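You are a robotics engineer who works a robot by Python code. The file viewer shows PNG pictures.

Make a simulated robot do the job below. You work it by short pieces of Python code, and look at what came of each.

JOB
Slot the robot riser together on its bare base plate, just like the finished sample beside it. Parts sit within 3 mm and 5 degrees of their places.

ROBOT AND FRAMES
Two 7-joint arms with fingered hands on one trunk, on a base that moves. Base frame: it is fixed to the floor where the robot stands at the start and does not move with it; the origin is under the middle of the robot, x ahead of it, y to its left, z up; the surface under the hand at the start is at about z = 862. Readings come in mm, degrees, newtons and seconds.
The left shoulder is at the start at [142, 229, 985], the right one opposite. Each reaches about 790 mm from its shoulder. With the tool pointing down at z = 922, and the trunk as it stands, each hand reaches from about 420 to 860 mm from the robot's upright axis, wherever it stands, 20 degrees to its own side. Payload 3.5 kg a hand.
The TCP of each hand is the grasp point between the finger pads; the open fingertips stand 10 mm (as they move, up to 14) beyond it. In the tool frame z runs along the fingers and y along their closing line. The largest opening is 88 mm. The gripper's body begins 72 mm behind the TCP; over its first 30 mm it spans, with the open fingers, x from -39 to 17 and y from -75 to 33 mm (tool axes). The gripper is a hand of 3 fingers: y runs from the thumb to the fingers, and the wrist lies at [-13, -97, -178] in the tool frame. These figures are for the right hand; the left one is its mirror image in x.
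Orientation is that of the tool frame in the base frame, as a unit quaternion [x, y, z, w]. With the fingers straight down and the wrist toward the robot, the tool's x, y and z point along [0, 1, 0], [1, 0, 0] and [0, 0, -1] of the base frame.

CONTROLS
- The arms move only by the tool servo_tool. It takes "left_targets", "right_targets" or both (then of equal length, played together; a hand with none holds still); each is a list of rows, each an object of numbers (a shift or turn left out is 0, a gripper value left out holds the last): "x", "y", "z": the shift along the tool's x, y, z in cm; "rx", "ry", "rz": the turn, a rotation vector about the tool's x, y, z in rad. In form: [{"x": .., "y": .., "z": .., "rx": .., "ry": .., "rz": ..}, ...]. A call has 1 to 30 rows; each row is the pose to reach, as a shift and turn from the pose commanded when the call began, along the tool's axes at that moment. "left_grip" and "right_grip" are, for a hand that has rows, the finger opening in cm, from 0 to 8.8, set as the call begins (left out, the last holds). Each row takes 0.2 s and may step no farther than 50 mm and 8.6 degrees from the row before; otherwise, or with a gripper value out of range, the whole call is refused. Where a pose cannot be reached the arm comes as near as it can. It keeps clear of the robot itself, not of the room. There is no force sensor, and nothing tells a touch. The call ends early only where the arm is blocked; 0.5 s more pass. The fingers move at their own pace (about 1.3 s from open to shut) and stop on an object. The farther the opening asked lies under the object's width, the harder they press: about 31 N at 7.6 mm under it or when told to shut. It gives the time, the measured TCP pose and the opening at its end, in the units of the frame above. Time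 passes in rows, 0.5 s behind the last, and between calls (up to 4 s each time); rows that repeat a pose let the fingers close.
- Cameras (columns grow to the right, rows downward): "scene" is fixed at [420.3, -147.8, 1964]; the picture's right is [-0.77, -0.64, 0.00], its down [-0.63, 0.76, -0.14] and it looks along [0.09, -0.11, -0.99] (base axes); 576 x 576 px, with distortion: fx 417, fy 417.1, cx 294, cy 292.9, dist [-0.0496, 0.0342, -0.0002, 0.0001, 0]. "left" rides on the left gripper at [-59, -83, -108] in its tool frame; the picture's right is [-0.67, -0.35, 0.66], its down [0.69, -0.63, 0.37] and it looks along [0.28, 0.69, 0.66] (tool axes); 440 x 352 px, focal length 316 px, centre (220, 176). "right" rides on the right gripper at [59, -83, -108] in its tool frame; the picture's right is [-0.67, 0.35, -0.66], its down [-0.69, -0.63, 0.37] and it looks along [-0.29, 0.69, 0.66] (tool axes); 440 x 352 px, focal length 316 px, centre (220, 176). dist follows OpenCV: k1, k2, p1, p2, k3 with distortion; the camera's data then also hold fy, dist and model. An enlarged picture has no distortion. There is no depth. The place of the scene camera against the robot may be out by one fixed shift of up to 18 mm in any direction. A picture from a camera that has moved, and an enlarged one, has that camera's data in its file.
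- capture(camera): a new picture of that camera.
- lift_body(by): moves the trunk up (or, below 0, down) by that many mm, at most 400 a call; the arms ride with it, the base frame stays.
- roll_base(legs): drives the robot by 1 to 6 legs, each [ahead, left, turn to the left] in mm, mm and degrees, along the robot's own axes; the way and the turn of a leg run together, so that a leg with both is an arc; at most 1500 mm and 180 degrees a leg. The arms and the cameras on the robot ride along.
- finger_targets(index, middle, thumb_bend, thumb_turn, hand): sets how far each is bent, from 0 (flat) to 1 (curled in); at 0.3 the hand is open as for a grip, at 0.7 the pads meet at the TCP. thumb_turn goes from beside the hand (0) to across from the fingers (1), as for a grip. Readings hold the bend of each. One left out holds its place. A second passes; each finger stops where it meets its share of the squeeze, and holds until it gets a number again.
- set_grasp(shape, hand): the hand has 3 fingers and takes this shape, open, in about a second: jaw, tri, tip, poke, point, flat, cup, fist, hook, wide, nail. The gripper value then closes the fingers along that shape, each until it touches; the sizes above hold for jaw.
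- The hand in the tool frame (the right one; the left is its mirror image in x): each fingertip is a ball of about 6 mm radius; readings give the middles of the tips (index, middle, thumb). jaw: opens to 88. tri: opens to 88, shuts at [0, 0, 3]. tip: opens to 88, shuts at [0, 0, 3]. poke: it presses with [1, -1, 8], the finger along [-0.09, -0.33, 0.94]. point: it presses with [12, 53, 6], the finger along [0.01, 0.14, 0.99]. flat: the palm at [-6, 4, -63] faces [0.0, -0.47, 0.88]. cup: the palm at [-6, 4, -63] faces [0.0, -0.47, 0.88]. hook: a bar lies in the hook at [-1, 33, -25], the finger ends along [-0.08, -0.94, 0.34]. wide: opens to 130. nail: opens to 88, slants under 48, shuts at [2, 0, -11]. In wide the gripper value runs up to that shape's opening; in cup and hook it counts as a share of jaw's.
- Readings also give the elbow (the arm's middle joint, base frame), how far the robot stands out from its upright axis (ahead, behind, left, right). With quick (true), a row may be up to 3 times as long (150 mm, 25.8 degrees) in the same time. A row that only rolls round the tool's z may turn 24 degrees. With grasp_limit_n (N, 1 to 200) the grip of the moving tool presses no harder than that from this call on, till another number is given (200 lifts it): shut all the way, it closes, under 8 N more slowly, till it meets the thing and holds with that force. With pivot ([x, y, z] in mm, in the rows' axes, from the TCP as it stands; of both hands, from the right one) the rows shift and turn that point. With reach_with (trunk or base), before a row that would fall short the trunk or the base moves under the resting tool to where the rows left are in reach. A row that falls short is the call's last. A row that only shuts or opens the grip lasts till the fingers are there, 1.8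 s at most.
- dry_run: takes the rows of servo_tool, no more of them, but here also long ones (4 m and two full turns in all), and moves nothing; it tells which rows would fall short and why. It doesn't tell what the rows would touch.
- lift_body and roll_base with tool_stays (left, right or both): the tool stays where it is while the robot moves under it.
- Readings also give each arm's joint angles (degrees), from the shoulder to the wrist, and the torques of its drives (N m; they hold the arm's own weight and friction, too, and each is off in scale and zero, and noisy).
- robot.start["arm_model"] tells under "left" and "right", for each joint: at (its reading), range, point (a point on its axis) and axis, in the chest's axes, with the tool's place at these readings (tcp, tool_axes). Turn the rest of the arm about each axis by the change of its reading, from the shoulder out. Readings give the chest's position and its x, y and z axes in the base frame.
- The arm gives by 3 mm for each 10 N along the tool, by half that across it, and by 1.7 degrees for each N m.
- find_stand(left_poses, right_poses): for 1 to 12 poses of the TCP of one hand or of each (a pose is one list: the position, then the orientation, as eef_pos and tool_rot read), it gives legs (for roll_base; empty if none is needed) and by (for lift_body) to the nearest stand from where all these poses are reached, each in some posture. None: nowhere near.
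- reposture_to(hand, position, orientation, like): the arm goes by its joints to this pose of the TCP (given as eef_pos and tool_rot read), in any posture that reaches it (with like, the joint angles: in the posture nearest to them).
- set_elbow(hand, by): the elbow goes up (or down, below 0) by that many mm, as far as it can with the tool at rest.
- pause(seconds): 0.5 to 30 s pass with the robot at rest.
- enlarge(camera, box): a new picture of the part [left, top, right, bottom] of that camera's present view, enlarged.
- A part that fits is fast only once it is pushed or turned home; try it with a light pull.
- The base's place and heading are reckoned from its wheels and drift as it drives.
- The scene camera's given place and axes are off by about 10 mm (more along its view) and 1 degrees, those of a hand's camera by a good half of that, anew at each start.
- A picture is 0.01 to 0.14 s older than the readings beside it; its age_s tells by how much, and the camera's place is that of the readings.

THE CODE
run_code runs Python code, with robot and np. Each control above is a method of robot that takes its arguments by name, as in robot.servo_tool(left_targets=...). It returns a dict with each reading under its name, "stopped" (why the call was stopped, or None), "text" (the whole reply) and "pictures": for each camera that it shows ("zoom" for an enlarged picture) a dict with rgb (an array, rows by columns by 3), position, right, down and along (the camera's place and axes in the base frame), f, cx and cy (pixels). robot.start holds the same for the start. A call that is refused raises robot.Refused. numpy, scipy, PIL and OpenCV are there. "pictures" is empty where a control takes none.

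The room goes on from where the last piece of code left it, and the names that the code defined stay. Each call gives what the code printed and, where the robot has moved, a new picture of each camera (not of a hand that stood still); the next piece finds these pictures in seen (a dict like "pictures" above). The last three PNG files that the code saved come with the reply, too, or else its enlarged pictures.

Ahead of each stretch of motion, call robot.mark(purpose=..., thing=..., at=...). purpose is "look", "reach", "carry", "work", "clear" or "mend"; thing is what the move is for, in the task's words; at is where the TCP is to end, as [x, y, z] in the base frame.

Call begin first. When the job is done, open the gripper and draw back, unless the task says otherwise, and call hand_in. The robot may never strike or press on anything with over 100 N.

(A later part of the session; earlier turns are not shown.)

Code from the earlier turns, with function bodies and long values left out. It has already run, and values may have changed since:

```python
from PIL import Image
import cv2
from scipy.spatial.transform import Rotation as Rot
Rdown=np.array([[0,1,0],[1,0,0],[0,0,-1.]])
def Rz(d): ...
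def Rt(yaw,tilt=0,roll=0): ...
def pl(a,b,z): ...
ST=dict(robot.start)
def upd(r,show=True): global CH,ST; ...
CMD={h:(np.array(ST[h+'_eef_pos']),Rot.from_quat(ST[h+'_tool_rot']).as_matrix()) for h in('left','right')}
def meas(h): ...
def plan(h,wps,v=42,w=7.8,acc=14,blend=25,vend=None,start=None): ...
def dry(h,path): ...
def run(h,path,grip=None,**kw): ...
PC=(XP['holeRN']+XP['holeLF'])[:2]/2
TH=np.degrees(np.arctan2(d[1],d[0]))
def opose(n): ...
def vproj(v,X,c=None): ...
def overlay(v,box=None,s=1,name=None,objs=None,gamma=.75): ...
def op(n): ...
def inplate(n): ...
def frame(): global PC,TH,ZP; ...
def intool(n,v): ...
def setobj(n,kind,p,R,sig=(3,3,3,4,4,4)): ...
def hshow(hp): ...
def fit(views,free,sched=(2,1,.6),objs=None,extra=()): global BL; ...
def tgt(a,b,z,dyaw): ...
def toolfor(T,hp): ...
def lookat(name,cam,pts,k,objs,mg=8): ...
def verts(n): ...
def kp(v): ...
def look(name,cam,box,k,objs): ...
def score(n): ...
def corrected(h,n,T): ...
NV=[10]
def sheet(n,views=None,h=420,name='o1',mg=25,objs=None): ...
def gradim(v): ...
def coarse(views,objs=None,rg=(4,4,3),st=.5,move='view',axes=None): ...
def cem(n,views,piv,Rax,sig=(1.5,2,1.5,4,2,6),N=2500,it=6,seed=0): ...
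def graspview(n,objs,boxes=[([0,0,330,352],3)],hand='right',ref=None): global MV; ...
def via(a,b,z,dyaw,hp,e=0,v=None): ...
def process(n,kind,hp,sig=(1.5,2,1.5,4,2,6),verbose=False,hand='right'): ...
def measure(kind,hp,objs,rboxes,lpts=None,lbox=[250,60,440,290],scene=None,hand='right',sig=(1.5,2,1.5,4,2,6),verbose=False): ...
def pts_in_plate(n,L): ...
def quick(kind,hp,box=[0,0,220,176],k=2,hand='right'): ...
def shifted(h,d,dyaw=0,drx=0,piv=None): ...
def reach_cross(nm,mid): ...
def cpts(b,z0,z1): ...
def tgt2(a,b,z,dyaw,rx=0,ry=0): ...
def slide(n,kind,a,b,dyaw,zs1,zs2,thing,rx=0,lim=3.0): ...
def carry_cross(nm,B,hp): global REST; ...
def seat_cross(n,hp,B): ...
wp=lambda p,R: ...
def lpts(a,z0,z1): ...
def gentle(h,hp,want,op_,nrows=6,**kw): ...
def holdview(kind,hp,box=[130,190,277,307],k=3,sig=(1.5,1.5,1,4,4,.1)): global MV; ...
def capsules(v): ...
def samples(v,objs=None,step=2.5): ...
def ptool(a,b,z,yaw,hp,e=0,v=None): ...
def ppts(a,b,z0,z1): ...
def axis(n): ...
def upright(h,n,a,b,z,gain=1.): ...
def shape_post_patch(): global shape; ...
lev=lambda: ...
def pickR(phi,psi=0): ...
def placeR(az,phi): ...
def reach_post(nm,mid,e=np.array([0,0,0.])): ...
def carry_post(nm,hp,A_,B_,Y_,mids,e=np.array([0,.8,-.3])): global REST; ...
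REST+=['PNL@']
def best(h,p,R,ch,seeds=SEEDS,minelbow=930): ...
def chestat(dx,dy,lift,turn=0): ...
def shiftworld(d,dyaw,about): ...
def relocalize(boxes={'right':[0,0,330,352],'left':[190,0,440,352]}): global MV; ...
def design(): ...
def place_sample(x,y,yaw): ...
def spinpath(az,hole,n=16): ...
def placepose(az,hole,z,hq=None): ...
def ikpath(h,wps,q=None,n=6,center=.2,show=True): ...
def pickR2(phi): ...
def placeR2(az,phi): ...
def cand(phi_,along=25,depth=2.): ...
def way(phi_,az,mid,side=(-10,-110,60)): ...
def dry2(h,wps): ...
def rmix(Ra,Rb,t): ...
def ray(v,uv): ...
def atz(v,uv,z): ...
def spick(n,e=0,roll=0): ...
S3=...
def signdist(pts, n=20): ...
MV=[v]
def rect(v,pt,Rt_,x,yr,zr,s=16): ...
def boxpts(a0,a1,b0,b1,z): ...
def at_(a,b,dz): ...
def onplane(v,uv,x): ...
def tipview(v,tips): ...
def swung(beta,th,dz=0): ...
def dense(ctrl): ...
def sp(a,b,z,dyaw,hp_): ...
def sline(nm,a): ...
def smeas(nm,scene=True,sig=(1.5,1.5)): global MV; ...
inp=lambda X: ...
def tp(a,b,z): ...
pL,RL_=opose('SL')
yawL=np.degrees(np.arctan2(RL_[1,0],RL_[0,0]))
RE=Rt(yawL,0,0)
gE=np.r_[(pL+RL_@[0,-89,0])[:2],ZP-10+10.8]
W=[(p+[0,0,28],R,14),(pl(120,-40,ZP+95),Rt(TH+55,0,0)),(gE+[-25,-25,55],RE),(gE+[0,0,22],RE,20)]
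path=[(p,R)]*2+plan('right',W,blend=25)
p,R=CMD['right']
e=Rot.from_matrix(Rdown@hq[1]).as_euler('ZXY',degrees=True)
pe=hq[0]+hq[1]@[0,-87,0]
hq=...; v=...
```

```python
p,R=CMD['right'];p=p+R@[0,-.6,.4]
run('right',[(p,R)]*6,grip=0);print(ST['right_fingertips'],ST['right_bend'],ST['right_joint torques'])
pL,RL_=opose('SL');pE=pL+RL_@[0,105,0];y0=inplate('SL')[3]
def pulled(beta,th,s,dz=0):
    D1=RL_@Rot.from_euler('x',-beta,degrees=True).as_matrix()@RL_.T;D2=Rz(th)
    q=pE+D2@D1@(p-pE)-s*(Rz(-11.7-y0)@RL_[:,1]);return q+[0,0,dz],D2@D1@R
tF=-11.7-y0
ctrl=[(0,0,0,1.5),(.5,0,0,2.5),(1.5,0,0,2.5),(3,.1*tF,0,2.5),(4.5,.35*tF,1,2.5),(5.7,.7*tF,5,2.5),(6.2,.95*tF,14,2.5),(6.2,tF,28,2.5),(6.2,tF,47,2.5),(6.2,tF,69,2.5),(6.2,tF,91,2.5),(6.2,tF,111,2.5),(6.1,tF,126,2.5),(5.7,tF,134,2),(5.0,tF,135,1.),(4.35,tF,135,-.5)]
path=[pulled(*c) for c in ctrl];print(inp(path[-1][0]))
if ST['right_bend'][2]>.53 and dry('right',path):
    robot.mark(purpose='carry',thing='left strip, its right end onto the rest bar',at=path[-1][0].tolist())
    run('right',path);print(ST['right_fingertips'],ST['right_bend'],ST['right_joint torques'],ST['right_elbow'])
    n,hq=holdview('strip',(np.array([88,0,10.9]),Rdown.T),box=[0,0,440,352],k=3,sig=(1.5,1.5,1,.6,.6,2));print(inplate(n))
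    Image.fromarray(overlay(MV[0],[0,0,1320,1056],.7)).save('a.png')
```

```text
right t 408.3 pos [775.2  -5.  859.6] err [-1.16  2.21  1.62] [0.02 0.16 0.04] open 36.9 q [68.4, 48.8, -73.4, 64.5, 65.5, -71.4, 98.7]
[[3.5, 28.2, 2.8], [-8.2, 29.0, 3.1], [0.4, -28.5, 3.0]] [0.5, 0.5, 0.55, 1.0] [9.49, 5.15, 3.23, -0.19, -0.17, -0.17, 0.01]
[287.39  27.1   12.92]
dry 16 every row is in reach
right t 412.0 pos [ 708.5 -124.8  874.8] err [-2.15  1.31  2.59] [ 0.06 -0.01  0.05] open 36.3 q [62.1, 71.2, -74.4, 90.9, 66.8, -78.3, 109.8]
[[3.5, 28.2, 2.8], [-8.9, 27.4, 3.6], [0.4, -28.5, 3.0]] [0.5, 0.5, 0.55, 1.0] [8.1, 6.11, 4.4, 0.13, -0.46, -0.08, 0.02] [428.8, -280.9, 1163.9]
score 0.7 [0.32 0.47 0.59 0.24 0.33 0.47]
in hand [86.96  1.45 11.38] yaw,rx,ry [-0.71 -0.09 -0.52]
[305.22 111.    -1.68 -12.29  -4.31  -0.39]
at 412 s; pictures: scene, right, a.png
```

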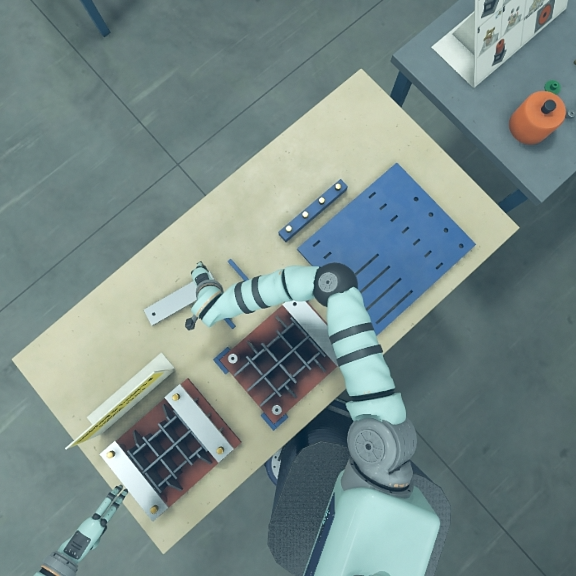

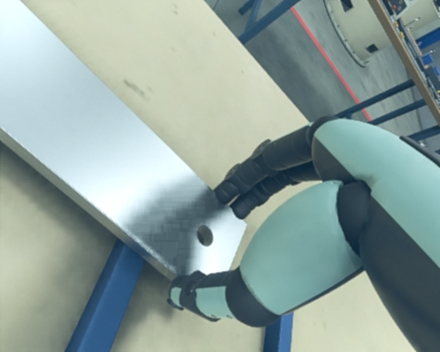

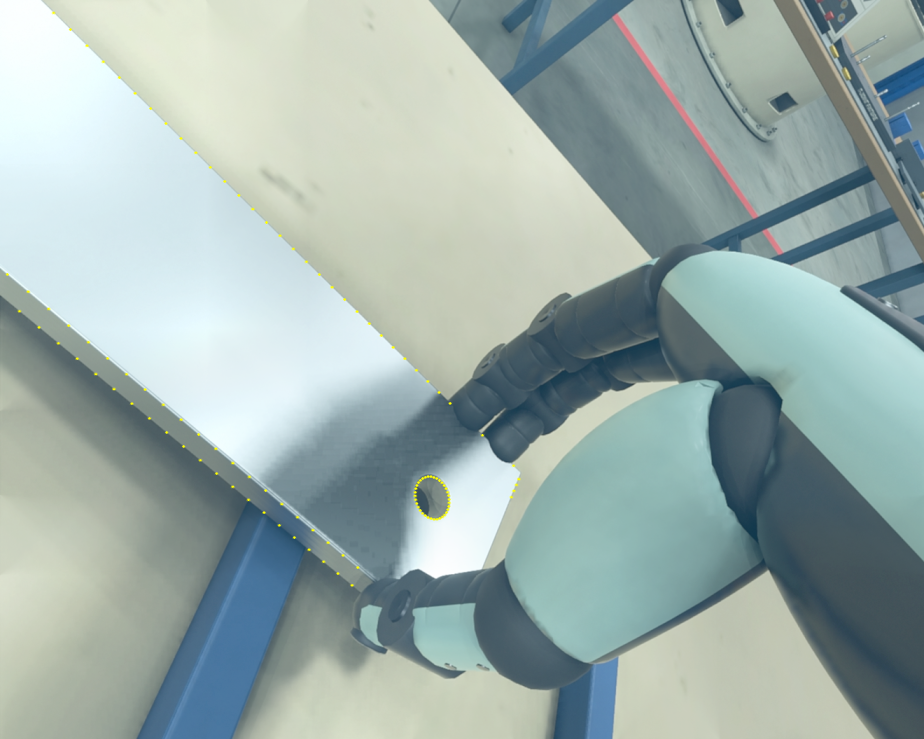

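```python
p,R=CMD['right'];R2=Rz(-.6)@R
g=p+R@[88.0-.3,.4,2.6]
robot.mark(purpose='reach',thing='left strip, by its raised middle',at=g.tolist())
path=[(p,R)]*2+plan('right',[(p+R@[4,0,-13],R,10),(g+R@[-3,0,-15],R2,26),(g,R2,7)],start=(p,R),blend=8)
if dry('right',path):
    run('right',path,grip=6.0)
    print(ST['right_fingertips'],ST['right_joint torques'],ST['right_elbow'])
    n,hq=holdview('strip',(np.array([0,0,7.6]),Rdown.T),box=[0,0,440,352],k=3,sig=(2,1.5,2,1,1,1.5));print(inplate(n))
    Image.fromarray(overlay(MV[0],[0,0,1320,1056],.7)).save('a.png')
    Wp=[sp(285,100,55,0,hq),sp(225,95,70,20,hq),sp(25,103,70,86,hq),sp(0,105,60,90,hq),sp(0,105,50,90,hq)];print(dry2('right',Wp))
    Wp=[sp(285,100,55,-20,hq),sp(225,60,70,-35,hq),sp(25,103,70,-86,hq),sp(0,105,60,-90,hq),sp(0,105,50,-90,hq)];print(dry2('right',Wp))
```

```text
dry 10 every row is in reach
right t 415.2 pos [741.4 -45.  864.5] err [-1.37 -0.02  1.53] [0.15 0.04 0.23] open 59.0 q [67.7, 55.9, -75.6, 76.8, 68.3, -82.7, 110.8]
[[4.7, 35.8, 3.2], [-10.1, 37.1, 2.0], [0.1, -37.4, 1.7]] [9.2, 4.62, 3.85, 0.27, -0.41, -0.1, 0.07] [465.4, -210.9, 1139.5]
score 0.6 [0.16 0.09 0.17 0.1  0.13 0.24]
in hand [0.27 0.52 6.85] yaw,rx,ry [-0.38 -0.22 -0.6 ]
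[306.1  112.46  -2.15 -12.48  -4.58  -0.35]
every row is in reach
right hand would fall short: row 3, 4, 5 (row 3: the arm would meet the robot's body; short by 101.0 mm and 25.0 degrees; another posture of the arm r
at 415 s; pictures: scene, right, a.png
```

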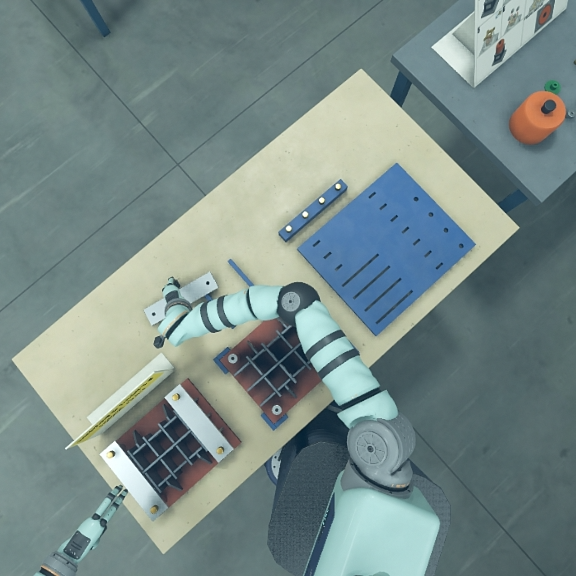

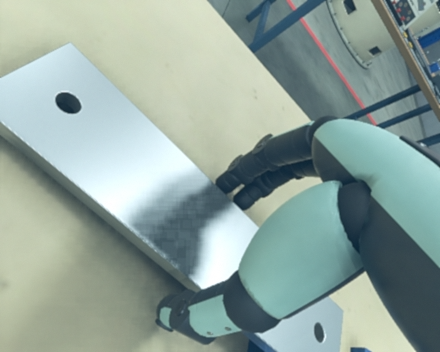

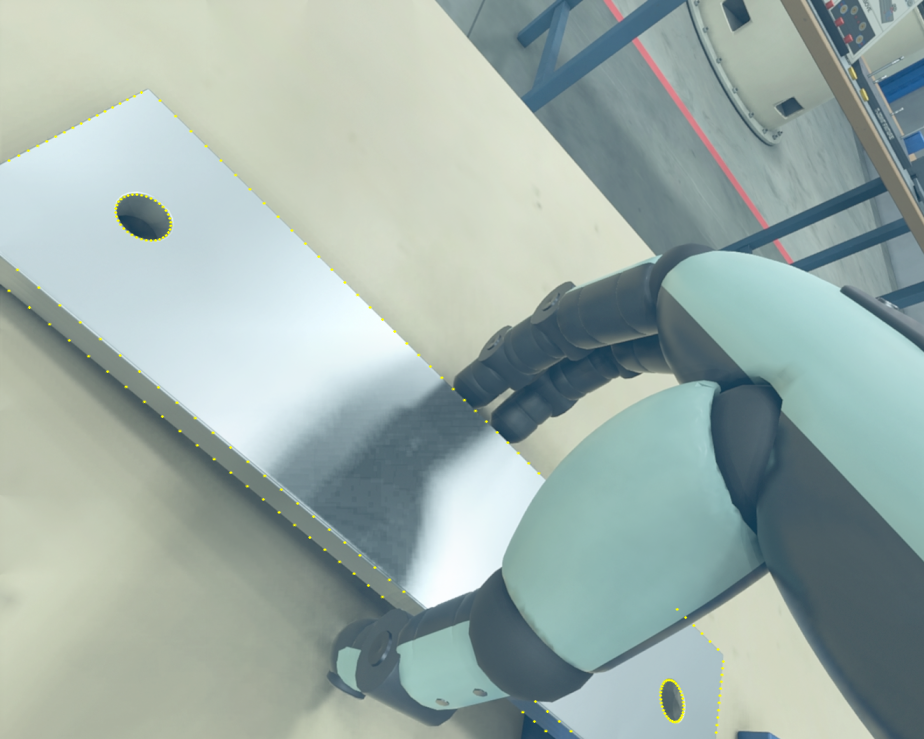

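```python
p,R=CMD['right'];p=p+R@[.5,.4,-.8]
run('right',[(p,R)]*6,grip=0);print(ST['right_fingertips'],ST['right_bend'],ST['right_joint torques'])
n,hq=holdview('strip',(np.array([0,0,7.3]),hq[1]),box=[0,0,440,352],k=3,sig=(1.5,1.5,1.5,.7,.7,1))
if hq[0][2]<9 and ST['right_bend'][2]>.53:
    robot.mark(purpose='carry',thing='left strip',at=pl(0,105,ZP+59).tolist())
    RL=Rt(TH-12,0,0)
    run('right',plan('right',[(p+[0,0,9],R,5),(p+[0,0,24],RL,10)],blend=4));print(ST['right_fingertips'],ST['right_bend'],ST['right_joint torques'])
    n,hq=holdview('strip',hq,box=[0,0,440,352],k=3,sig=(1,1,1,1.5,1,1.5));print(inplate(n))
Image.fromarray(overlay(MV[0],[0,0,1320,1056],.7,objs=[n])).save('a.png')
```

```text
right t 416.7 pos [742.  -44.  865.7] err [-1.35  0.61  1.97] [0.08 0.13 0.07] open 37.5 q [67.8, 55.9, -75.5, 76.5, 68.5, -82.7, 110.7]
[[6.3, 26.9, 2.8], [-9.4, 28.5, 3.0], [0.7, -28.3, 2.6]] [0.5, 0.5, 0.55, 1.0] [10.35, 4.44, 4.09, -0.14, -0.48, -0.21, 0.03]
score 0.59 [0.16 0.09 0.17 0.1  0.13 0.25]
in hand [0.03 0.03 8.13] yaw,rx,ry [-0.4  -0.25 -0.66]
right t 418.2 pos [742.8 -42.5 888.6] err [-0.55  2.11  0.87] [ 0.09  0.06 -0.1 ] open 36.7 q [67.8, 60.0, -73.3, 81.9, 69.1, -81.7, 112.1]
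[[5.5, 28.8, 3.0], [-9.4, 28.5, 3.0], [0.9, -28.0, 2.4]] [0.5, 0.5, 0.55, 1.0] [11.48, 6.32, 5.66, 0.07, -1.05, -0.29, 0.09]
score 0.59 [0.16 0.1  0.17 0.1  0.13 0.25]
in hand [-0.03 -0.01  8.8 ] yaw,rx,ry [-0.17 -0.67 -0.91]
[304.16 114.16  22.28 -12.18  -0.72  -0.69]
at 418 s; pictures: scene, right, a.png
```

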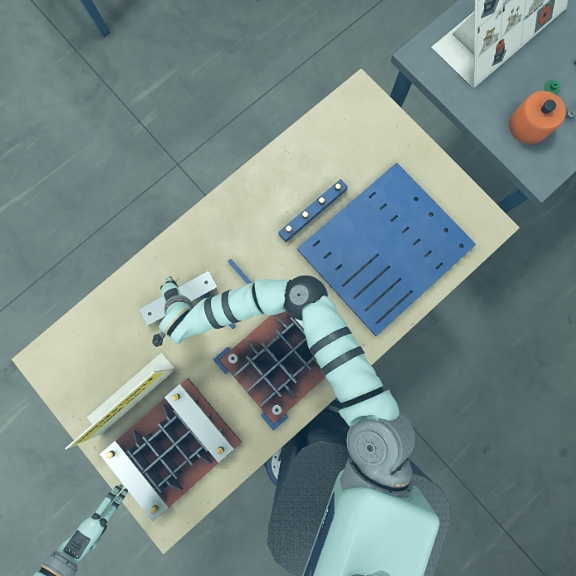

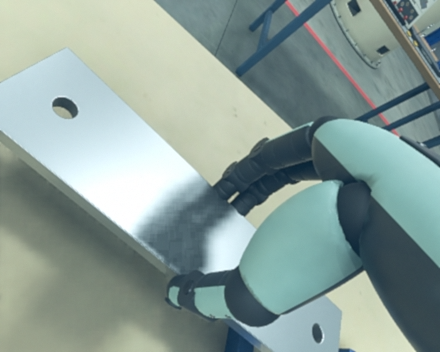

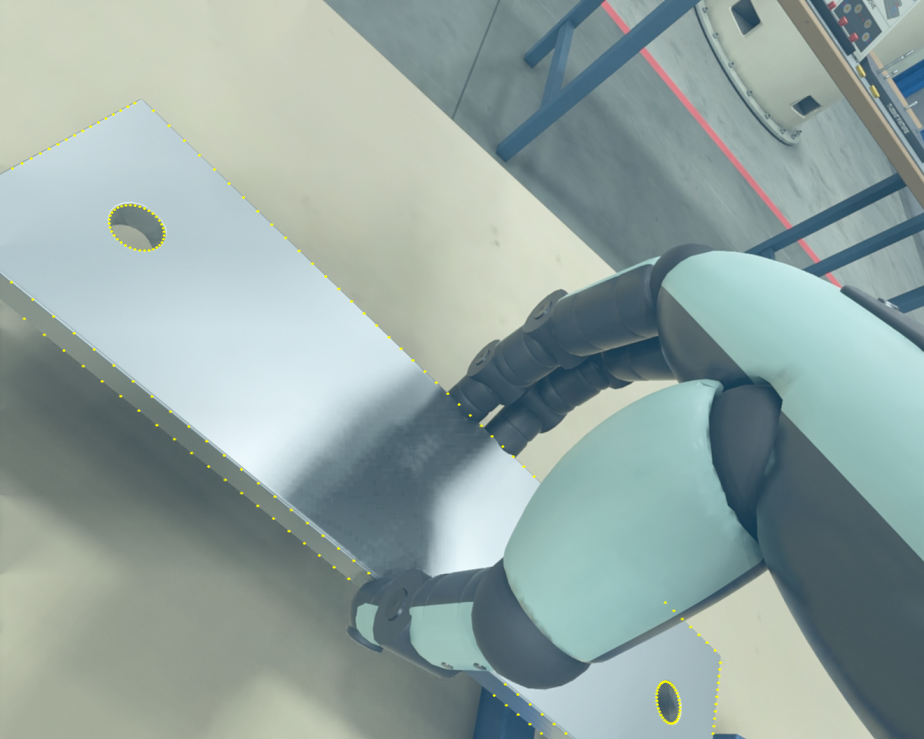

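```python
hs=hq
W=[(*sp(285,106,54,-4,hs),20),(*sp(228,98,69,18,hs),28),(*sp(28,103,69,84,hs),30),(*toolfor(tgt2(2.5,104,57.5,90,0,1.6),hs),10)]
path=plan('right',W,v=31,w=5.8,acc=6,blend=25);print(len(path))
if dry('right',path):
    run('right',path);print(ST['right_fingertips'],ST['right_bend'],ST['right_joint torques'],ST['right_elbow'])
    n,hq=measure('strip',hq,REST,[([0,0,440,352],3)],lbox=None,scene=True,sig=(1.5,1,1,1.5,2.5,3))
    print(pts_in_plate(n,[[0,85,0],[0,-85,0]]),[inplate(x)[:2] for x in('PNL@','PFL@')],inplate('SR@'))
    Image.fromarray(overlay(MV[0],[0,0,1320,1056],.7)).save('a.png');sheet(n,MV[1:],h=600,name='b',mg=30)
```

```text
25
dry 25 every row is in reach
right t 424.4 pos [443.3   0.3 926.4] err [0.44 2.4  0.78] [ 0.14 -0.11 -0.13] open 35.8 q [59.9, 91.8, -76.2, 137.1, 87.4, -38.3, 9.4]
[[5.5, 28.8, 3.0], [-10.2, 28.2, 4.0], [0.9, -28.0, 2.4]] [0.5, 0.5, 0.55, 1.0] [5.8, 4.61, 4.54, 1.01, 0.1, 1.22, 0.11] [367.8, -345.6, 1226.5]
H182 in plate [  1.85 105.28  57.38  88.61   0.94   2.4 ] sd [0.09 0.1  0.35 0.06 0.13 0.25] score 0.59 0.59 [1.0, 0.98] tool-cmd [-0.73  1.49  0.84]
in hand [-0.18 -0.18  9.77] yaw,rx,ry [-1.46  0.5  -0.19]
[[-83.12 107.34  58.78]
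 [ 86.81 103.23  55.99]] [array([-84.73, 104.74]), array([ 85.54, 105.49])] [  -0.58 -105.29   50.33   90.13    0.04    0.14]
at 424 s; pictures: scene, right, a.png, b.png
```

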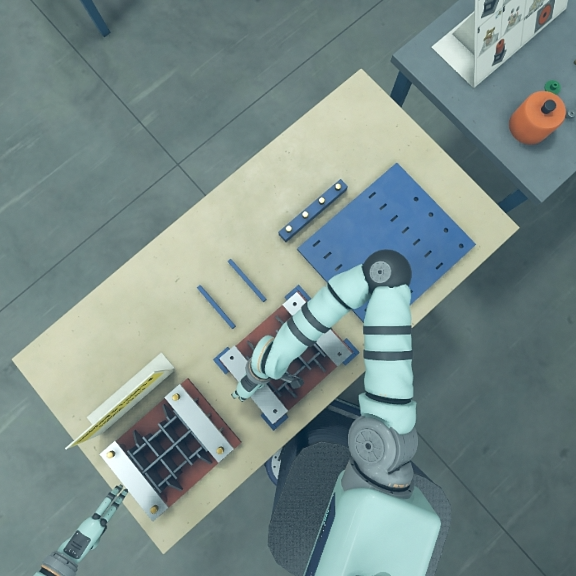

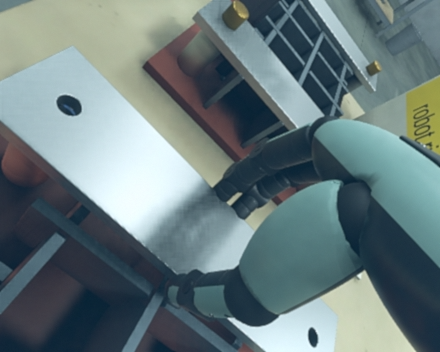

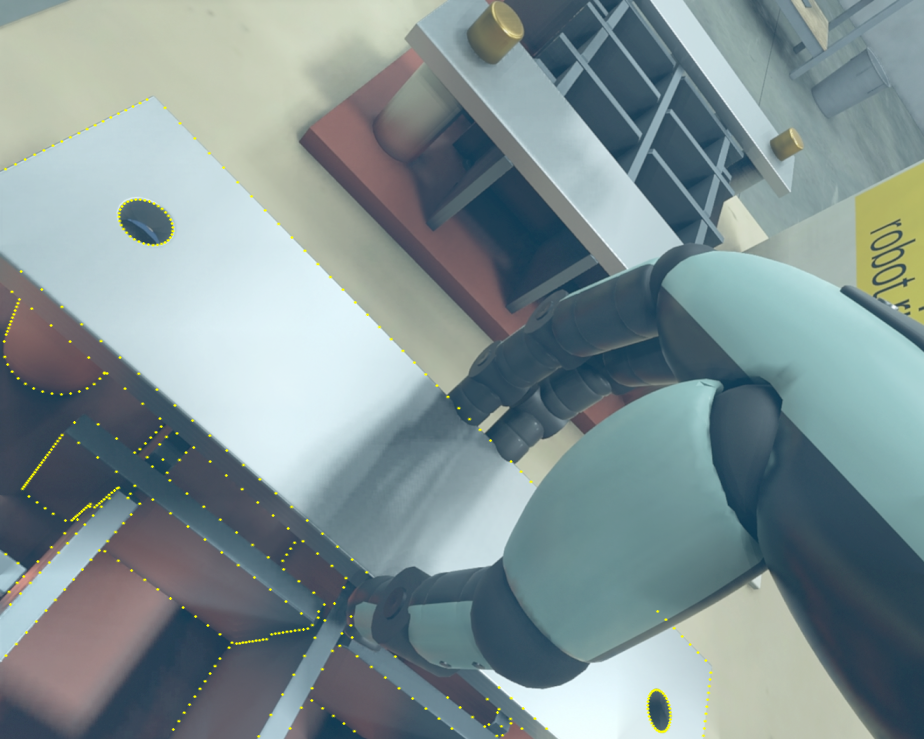

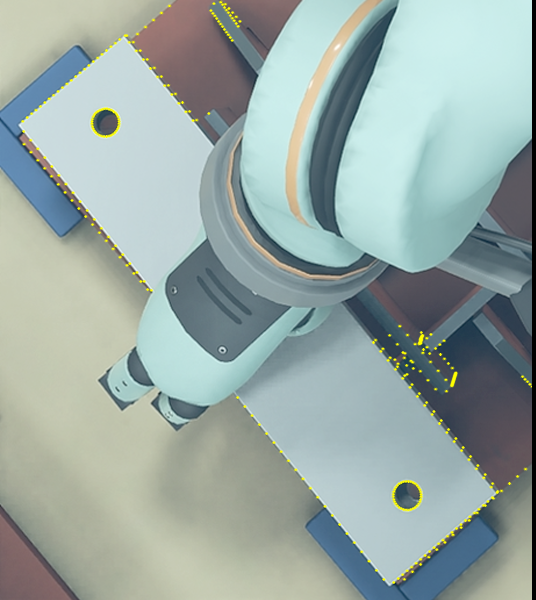

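```python
T=corrected('right',n,tgt2(.55,105.15,52.8,90.15,0,2.0))
path=plan('right',[(T[0],T[1],4)]);print(len(path))
run('right',path);print(ST['right_fingertips'],ST['right_bend'],ST['right_joint torques'])
n,hq=measure('strip',hq,REST,[([0,0,440,352],3)],lbox=None,scene=True,sig=(.7,.7,.7,1,1,2))
print(pts_in_plate(n,[[0,85,0],[0,-85,0],[25,50,0],[25,-50,0]]))
sheet(n,MV[1:],h=600,name='b',mg=30)
```

```text
3
right t 425.3 pos [442.4  -1.6 922.1] err [0.98 0.43 1.06] [ 0.1   0.22 -0.04] open 36.1 q [59.2, 91.6, -76.4, 136.9, 87.0, -37.4, 6.8]
[[5.5, 28.8, 3.0], [-10.2, 28.2, 4.0], [0.3, -27.6, 2.7]] [0.5, 0.5, 0.55, 1.0] [6.46, 4.65, 4.55, 0.79, 0.25, 1.12, 0.05]
H183 in plate [  0.77 104.54  52.41  90.88   0.52   2.16] sd [0.09 0.1  0.35 0.06 0.13 0.24] score 0.57 0.61 [1.0, 1.0] tool-cmd [-0.82  0.87  0.47]
in hand [-0.41 -0.17  9.79] yaw,rx,ry [-0.96  0.64 -0.15]
[[-84.22 103.22  53.18]
 [ 85.76 105.85  51.64]
 [-49.61 128.74  51.92]
 [ 50.37 130.29  51.02]]
at 425 s; pictures: scene, right, b.png
```

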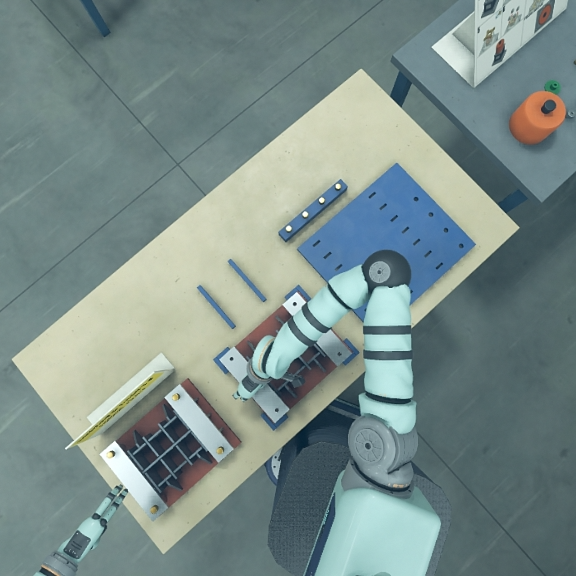

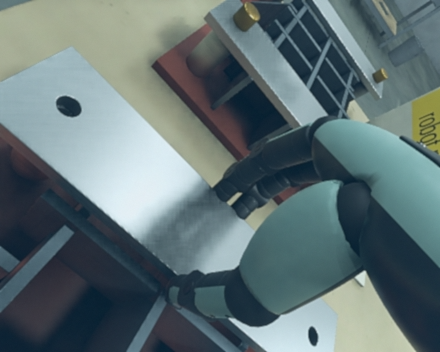

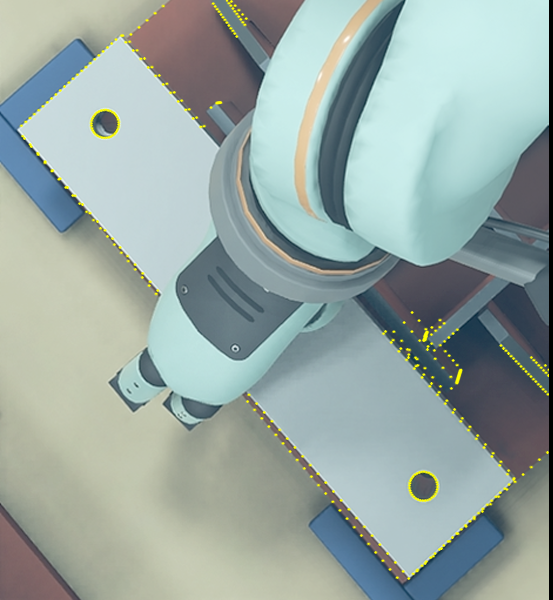

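```python
T1=shifted('right',[-.3,.5,-.5],-.6,0);T2=shifted('right',[-.3,.5,-2],-.6,0);T3=shifted('right',[-.3,.5,-3.4],-.6,0);T4=shifted('right',[-.3,.5,-1.5],-.6,0)
run('right',[T1,T2,T3])
run('right',[T3,T4],grip=5.7);print(ST['right_fingertips'],ST['right_joint torques'])
setobj('SL','strip',*tgt(.4,105,50.25,90.2),sig=(3,3,.1,2,.1,.1))
P,tc=smeas('SL')
sheet('SL',MV[1:],h=600,name='b',mg=30)
```

```text
right t 426.1 pos [441.   -0.6 918.6] err [-0.21  0.89  0.96] [0.1  0.21 0.1 ] open 36.1 q [58.8, 91.2, -76.4, 137.1, 85.4, -37.4, 8.6]
right t 427.6 pos [437.6   1.  919.4] err [-3.61  2.49 -0.14] [0.09 0.1  0.1 ] open 58.1 q [58.7, 91.4, -76.3, 137.4, 85.3, -37.5, 8.8]
[[5.1, 35.5, 4.1], [-9.1, 35.4, 4.2], [-0.4, -35.8, 1.6]] [4.93, 4.66, 3.18, 0.66, 0.09, 0.46, -0.02]
SL [ -0.69 105.73  50.16  90.43   0.     0.  ] holes [-85.69 105.08  84.31 106.37] score 0.56 TCP [ -2.63 105.58  61.14] tool-cmd [-3.61  0.71  0.92]
at 428 s; pictures: scene, right, b.png
```

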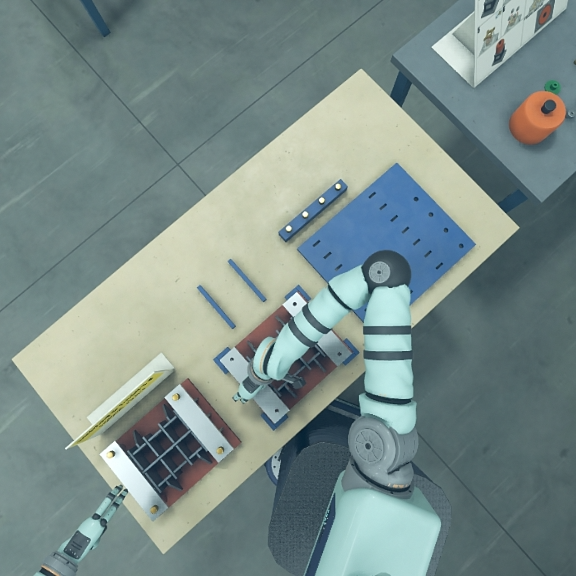

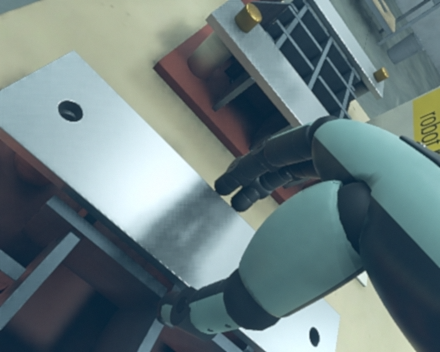

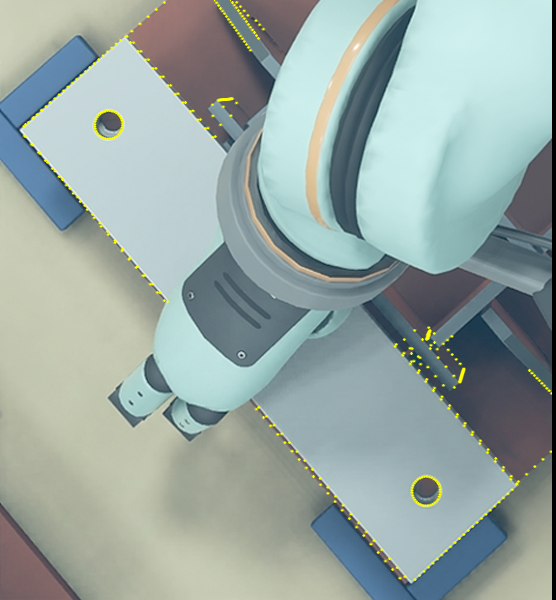

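```python
robot.mark(purpose='work',thing='left strip, holes over the posts',at=tgt(-1,105,61,0)[0].tolist())
T=shifted('right',[1.2,0,0])
run('right',[T]*5,grip=4.2,grasp_limit_n=10);print(ST['right_fingertips'],ST['right_bend'],ST['right_joint torques'])
P,tc=smeas('SL');ip=inplate('SL');d=np.array([.38,105.1])-ip[:2];print(d)
run('right',[shifted('right',[d[0]*t,d[1]*t,0]) for t in(.55,1.1)])
P,tc=smeas('SL')
sheet('SL',MV[1:],h=600,name='b',mg=30)
```

```text
right t 429.0 pos [441.4  -0.3 919.1] err [-0.99  1.39 -0.44] [-0.02  0.22  0.1 ] open 45.2 q [58.9, 91.3, -76.4, 137.0, 85.8, -37.6, 8.4]
[[5.1, 29.0, 2.8], [-9.3, 29.4, 3.9], [0.1, -29.0, 1.9]] [0.49, 0.49, 0.5, 1.0] [5.54, 4.29, 3.75, 0.28, 0.01, 0.67, 0.04]
SL [ -0.69 105.76  50.08  90.43   0.     0.01] holes [-85.69 105.12  84.31 106.39] score 0.55 TCP [ -1.29 105.73  60.82] tool-cmd [-3.47  0.86  0.6 ]
[ 1.07 -0.66]
right t 430.1 pos [442.4  -0.4 921.6] err [-1.03  2.2   2.06] [-0.02  0.22 -0.01] open 45.1 q [58.9, 91.5, -76.4, 136.7, 86.7, -37.4, 7.4]
SL [  1.17 105.01  49.99  90.02   0.     0.02] holes [-83.83 104.98  86.17 105.03] score 0.55 TCP [  0.79 104.95  61.08] tool-cmd [-2.57  0.8   0.86]
at 430 s; pictures: scene, right, b.png
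```

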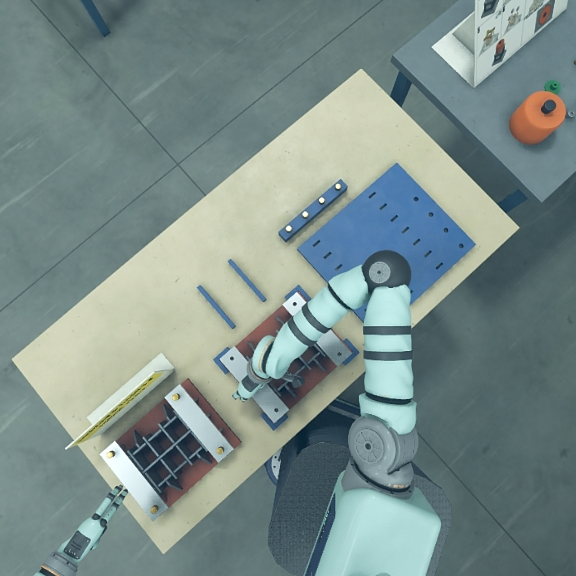

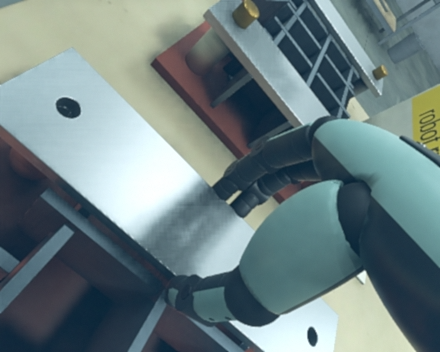

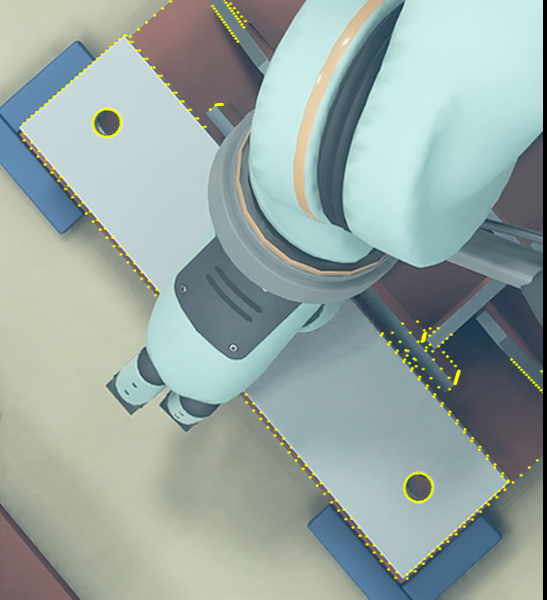

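```python
p,R=CMD['right']
W=[(p+[0,0,30],R,14),(np.array([520,-90,990.]),Rt(45,0,0))]
path=[(p,R)]*2+plan('right',W,blend=20);print(len(path))
ch=chestat(-25,-110,0,0)
for k,(pp_,RR) in dict(N4=(pl(250,-410,ZP+33),Rt(TH,0,0)),N1=(pl(250,-230,ZP+33),Rt(TH+20,0,0)),NR=(pl(-85,-105,ZP+71),Rt(TH+100,0,0)),NL=(pl(-85,105,ZP+71),Rt(TH+45,0,0)),FL=(pl(85,105,ZP+71),Rt(TH+45,0,0)),FR=(pl(85,-105,ZP+71),Rt(TH+30,0,0))).items():
    m,q,el=best('right',pp_,RR,ch,S3,minelbow=980);print(k,round(m),None if q is None else (q.round(0),el.round(0)))
if dry('right',path):
    robot.mark(purpose='clear',thing='left strip',at=W[-1][0].tolist())
    run('right',path,grip=5.8);print(ST['right_elbow'])
    bx,by,bh=ST['robot x, y, heading'];th=-bh;d=Rz(-bh)@np.array([-25-bx,-110-by,0]);leg=Rz(-th/2)@d/np.sinc(th/360);print(leg,th)
    robot.mark(purpose='reach',thing='pins',at=pl(250,-230,ZP+33).tolist())
    r=upd(robot.roll_base(legs=[[float(leg[0]),float(leg[1]),float(th)]]))
    print(ST['robot x, y, heading'],ST['chest position'],ST['right_eef_pos'],ST['right_elbow'],ST['left_eef_pos'],ST['clock'])
    for h in CMD: CMD[h]=meas(h)
```

```text
12
N4 57 (array([ 63.,  66., -68.,  65.,  83., -47.,  44.]), array([ 228., -573., 1149.]))
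N1 58 (array([ 68.,  51., -67.,  66.,  80., -52.,  39.]), array([ 278., -511., 1128.]))
NR 19 (array([ 38.,  44., -35., 125., 104., -94.,   5.]), array([ 199., -524., 1010.]))
NL 37 (array([  71.,   15.,  -69.,  107.,   65., -100.,   95.]), array([ 310., -338., 1074.]))
FL 42 (array([ 82.,  19., -72.,  74.,  72., -67.,  61.]), array([ 329., -340., 1131.]))
FR 36 (array([ 48.,  40., -39., 108.,  67., -95.,  66.]), array([ 242., -494., 1031.]))
dry 12 every row is in reach
right t 433.7 pos [517.5 -87.6 991.8] err [-2.5  2.4  1.8] [ 0.04  0.11 -0.03] open 57.3 q [60.7, 110.8, -71.5, 134.7, 87.1, -35.0, 32.7]
[297.2, -373.6, 1288.1]
[-116.82 -200.17    0.  ] -17.7
[-29.9, -109.3, 1.0] [-26.9, -112.3, 1190.7] [356.1, -430.2, 991.8] [56.5, -634.5, 1290.2] [482.7, 19.4, 1047.7] 436.0
at 436 s; pictures: scene, right, left
```

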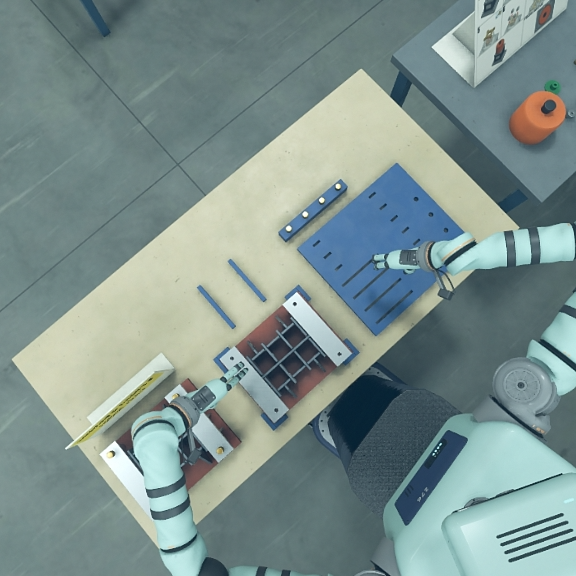

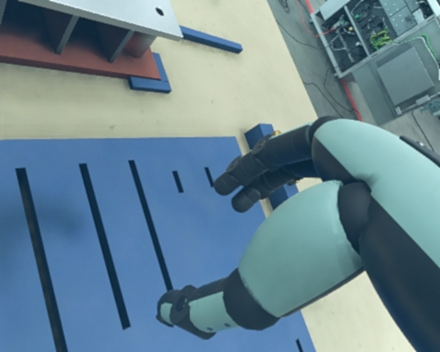

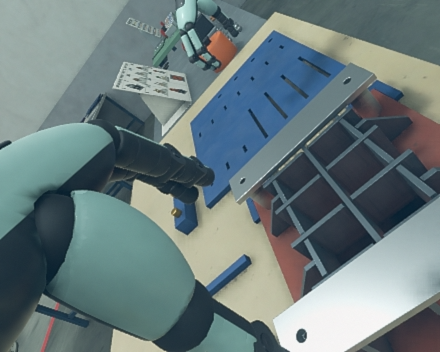

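```python
setobj('SL@','strip',*opose('SL'),sig=(1.5,1.5,.3,1.5,.2,.2));REST.append('SL@')
out=relocalize({'right':[0,0,330,352],'left':[190,0,440,352]})
for p,c in out: print(p,c)
Image.fromarray(overlay(MV[0],[0,0,990,1056],.7)).save('a.png');Image.fromarray(overlay(MV[1],[0,0,750,1056],.8)).save('b.png')
for n_ in('N1','N2','N3','N4','block'): print(n_,inplate(n_))
```

```text
right [-1.12 -1.37 -0.08 -0.02  0.06 -0.13] n 446 of 464 med 0.09
left [ 1.07  1.92 -0.72  0.06  0.01 -0.16] n 1498 of 1552 med 0.1
[ 356.33 -428.66  992.2 ] [-1.12 -1.37 -0.08 -0.02  0.06 -0.13]
[ 481.08   16.33 1048.6 ] [ 1.07  1.92 -0.72  0.06  0.01 -0.16]
N1 [ 249.31 -229.97   15.04    0.      0.01   -0.01]
N2 [ 249.51 -290.12   14.97    0.      0.01   -0.01]
N3 [ 249.61 -349.99   14.84    0.      0.01   -0.01]
N4 [ 249.62 -409.98   14.75    0.      0.01   -0.01]
block [ 250.08 -320.06   19.93    0.05    0.01   -0.  ]
at 436 s; pictures: a.png, b.png
```

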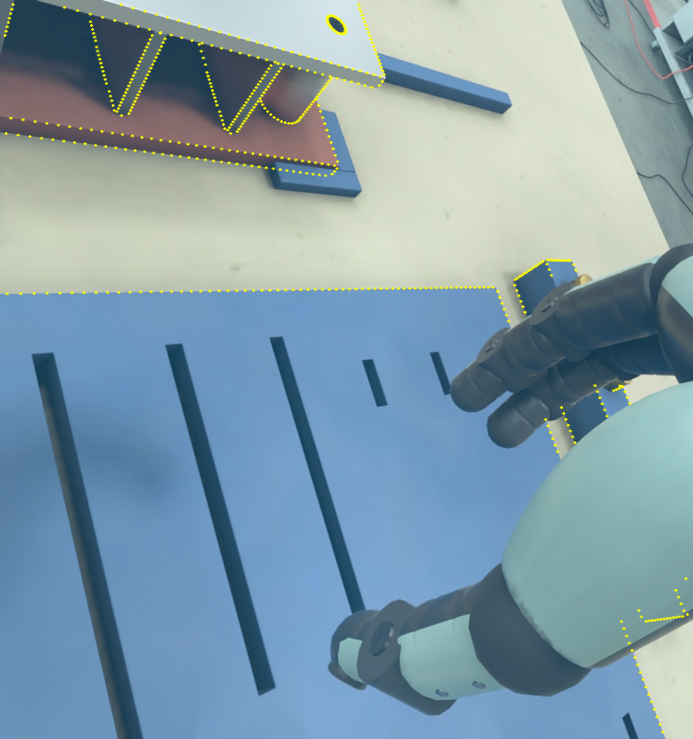

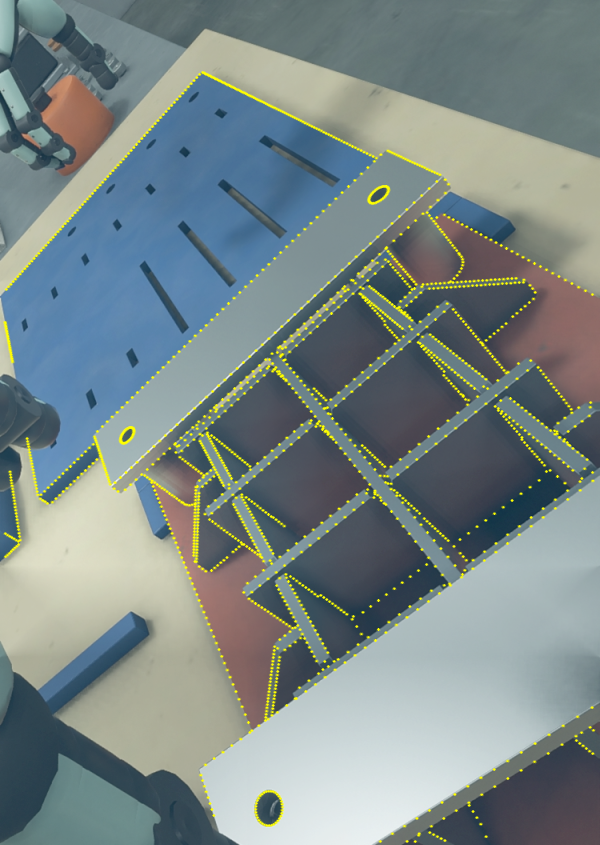

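```python
shiftworld(np.array([0,-.3,0]),.2,np.array([420.,-200,0]));p0,R0=opose('plate');print(PC,TH)
NS=['N1','N2','N3','N4']
for n_,b in zip(NS,(-230,-290,-350,-410)): setobj(n_,'pin',*tgt(250,b,19.95,0),sig=(2,2,.2,1,.2,.2))
NV[0]+=1;v=lookat(f's{NV[0]}','scene',verts('block'),6,REST,mg=5)
sd=fit([v],[f'{n_}.{k}' for n_ in NS for k in'xy'],(1.5,.8,.4),objs=NS)
for n_ in NS: print(n_,inplate(n_),score(n_))
ims=[]
for n_ in NS:
    u=vproj(v,opose(n_)[0][None]+[0,0,14])[0][0];ims.append(overlay(v,[u[0]-35,u[1]-35,u[0]+35,u[1]+35],4)[:280,:280])
NV[0]+=1;v=lookat(f's{NV[0]}','scene',verts('plate'),6,REST,mg=2);im2=[]
fit([v],[f'{n_}.{k}' for n_ in('SR@','SL@') for k in('x','y','yaw')],(.8,.4),objs=['SR@','SL@'])
for n_ in('SR@','SL@'): print(n_,inplate(n_),np.array(pts_in_plate(n_,[[0,85,0],[0,-85,0]]))[:,:2].ravel())
for a,b,pn in((-85,-105,'PNR@'),(85,-105,'PFR@'),(-85,105,'PNL@'),(85,105,'PFL@')):
    u=vproj(v,tgt(a,b,58,0)[0][None])[0][0];x0,y0=int(u[0])-20,int(u[1])-20;im=cv2.resize(v['rgb'][y0:y0+40,x0:x0+40],None,fx=7,fy=7,interpolation=cv2.INTER_CUBIC)
    t=np.linspace(0,2*np.pi,24);X=opose(pn)[0]+np.c_[4.38*np.cos(t),4.38*np.sin(t),t*0+50]
    for w in vproj(v,X)[0]: cv2.circle(im,(int((w[0]-x0)*7),int((w[1]-y0)*7)),1,(255,0,0),-1)
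    im2.append(im);print(pn,inplate(pn))
Image.fromarray(np.vstack([np.hstack(ims),np.hstack(im2)])).save('a.png')
```

```text
[ 422.37 -105.01] -9.4203062028182
N1 [ 249.74 -229.96   19.95    0.      0.      0.  ] 0.22026469504380866
N2 [ 249.76 -289.98   19.95    0.      0.      0.  ] 0.2313212494231733
N3 [ 249.81 -349.96   19.95    0.      0.      0.  ] 0.20996659991355654
N4 [ 249.78 -410.03   19.95    0.      0.      0.  ] 0.2143415282516788
SR@ [  -0.47 -105.19   50.33   90.14    0.04    0.14] [ -85.47 -105.4    84.53 -104.98]
SL@ [  1.22 105.05  49.99  90.02   0.     0.02] [-83.78 105.03  86.22 105.07]
PNR@ [ -84.86 -104.97    0.     -0.03    0.01   -0.01]
PFR@ [  84.75 -105.41    0.     -0.01    0.      0.  ]
PNL@ [-84.66 104.72   0.    -0.01  -0.    -0.  ]
PFL@ [ 85.53 105.49   0.    -0.01   0.     0.  ]
at 436 s; pictures: a.png
```

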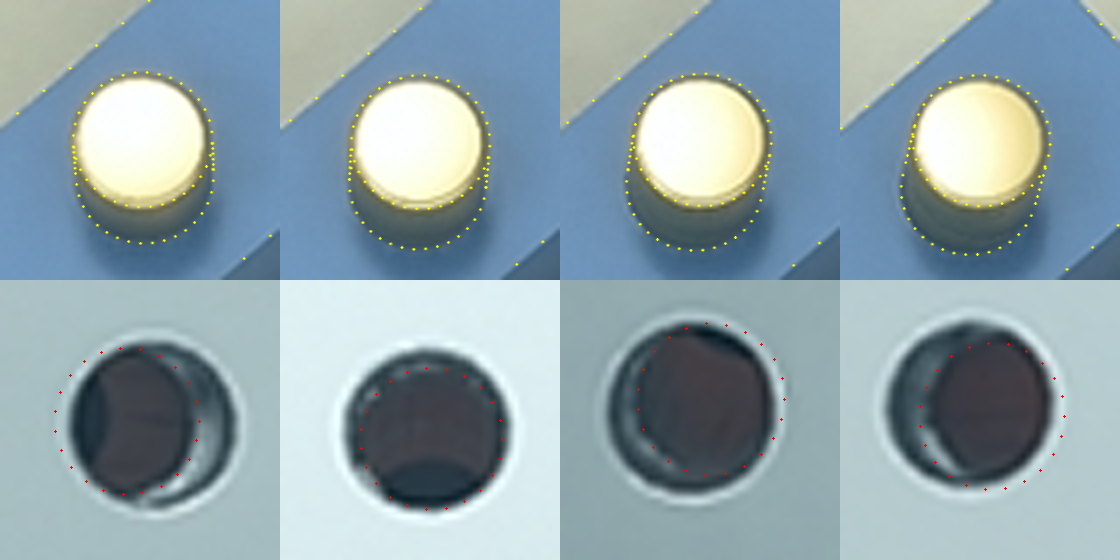

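```python
RP=Rt(TH+20,0,0);gN=opose('N1')[0]+[0,0,12.6]
robot.mark(purpose='reach',thing='pin',at=gN.tolist())
upd(robot.set_grasp(shape='tip',hand='right'));print(ST['right_fingertips'],ST['right_opening'])
path=plan('right',[(gN+[-25,-8,60],RP),(gN+[0,0,20],RP,22)],blend=30)
if dry('right',path):
    run('right',path,grip=2.7,grasp_limit_n=8);print(ST['right_fingertips'],ST['right_elbow'])
    hp=graspview('N1',REST,boxes=[([0,0,330,352],3),([140,190,280,320],6)],ref=['block','rack','N1','N2','N3','N4'])
    Image.fromarray(overlay(MV[0],[0,0,990,1056],.8)).save('a.png')
```

```text
[[0.5, 49.1, 2.1], [-8.0, -2.9, -35.9], [0.3, -50.4, 0.8]] 76.4
dry 11 every row is in reach
right t 440.1 pos [ 631.  -373.   912.1] err [-0.11 -0.25  0.23] [-0.16 -0.01 -0.03] open 26.8 q [71.8, 55.0, -72.0, 70.2, 82.6, -50.9, 42.0]
[[0.9, 18.6, 3.2], [-8.3, -2.9, -38.0], [-0.3, -20.4, 2.9]] [278.3, -518.3, 1151.1]
view corr [ 1.21 -0.8   0.14 -0.08 -0.05  0.05] n 251 med 0.08 score 0.19
tool-cmd [ 0.92  0.58 -0.36] [-0.07  0.11  0.13]
in hand [-0.38 -0.95 32.24] yaw,rx,ry [-20.13   0.08  -0.09]
at 440 s; pictures: scene, right, a.png
```

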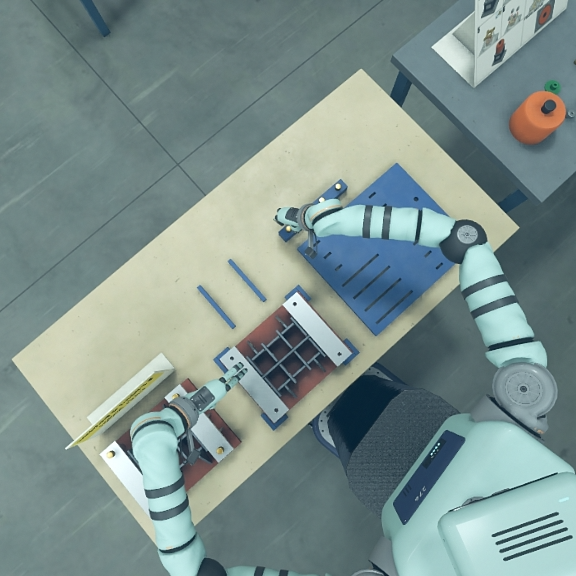

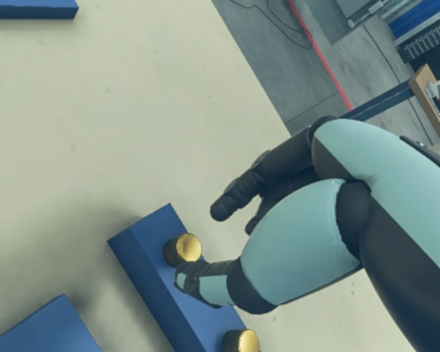

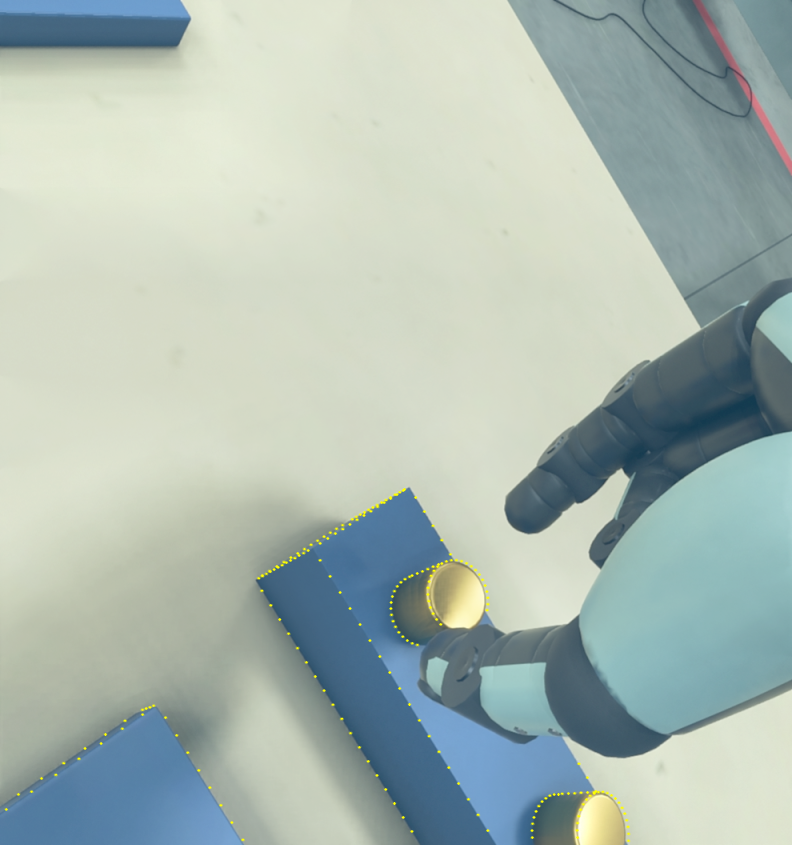

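```python
WANT=np.array([0.1,-.6,12.5])
p,R=CMD['right'];g=p+R@(hp[0]-WANT)
run('right',plan('right',[(g,R,10)]))
hp=graspview('N1',REST,boxes=[([0,0,330,352],3),([140,190,280,320],6)],ref=['block','rack','N1','N2','N3','N4'])
print(ST['right_fingertips'])
Image.fromarray(overlay(MV[1],[0,0,840,780],1)).save('a.png')
```

```text
right t 441.6 pos [ 630.4 -374.   891.6] err [-0.45 -0.72 -0.54] [-0.16 -0.01 -0.03] open 26.8 q [70.0, 53.7, -72.2, 68.9, 80.5, -48.6, 41.6]
view corr [ 1.11 -0.68 -0.78 -0.06 -0.06 -0.02] n 257 med 0.06 score 0.23
tool-cmd [ 0.01  0.51 -0.66] [-0.07  0.06  0.13]
in hand [-0.01  0.26 12.2 ] yaw,rx,ry [-20.13   0.08  -0.04]
[[0.9, 18.6, 3.2], [-8.3, -2.9, -38.0], [-0.3, -20.4, 2.9]]
at 442 s; pictures: scene, right, a.png
```

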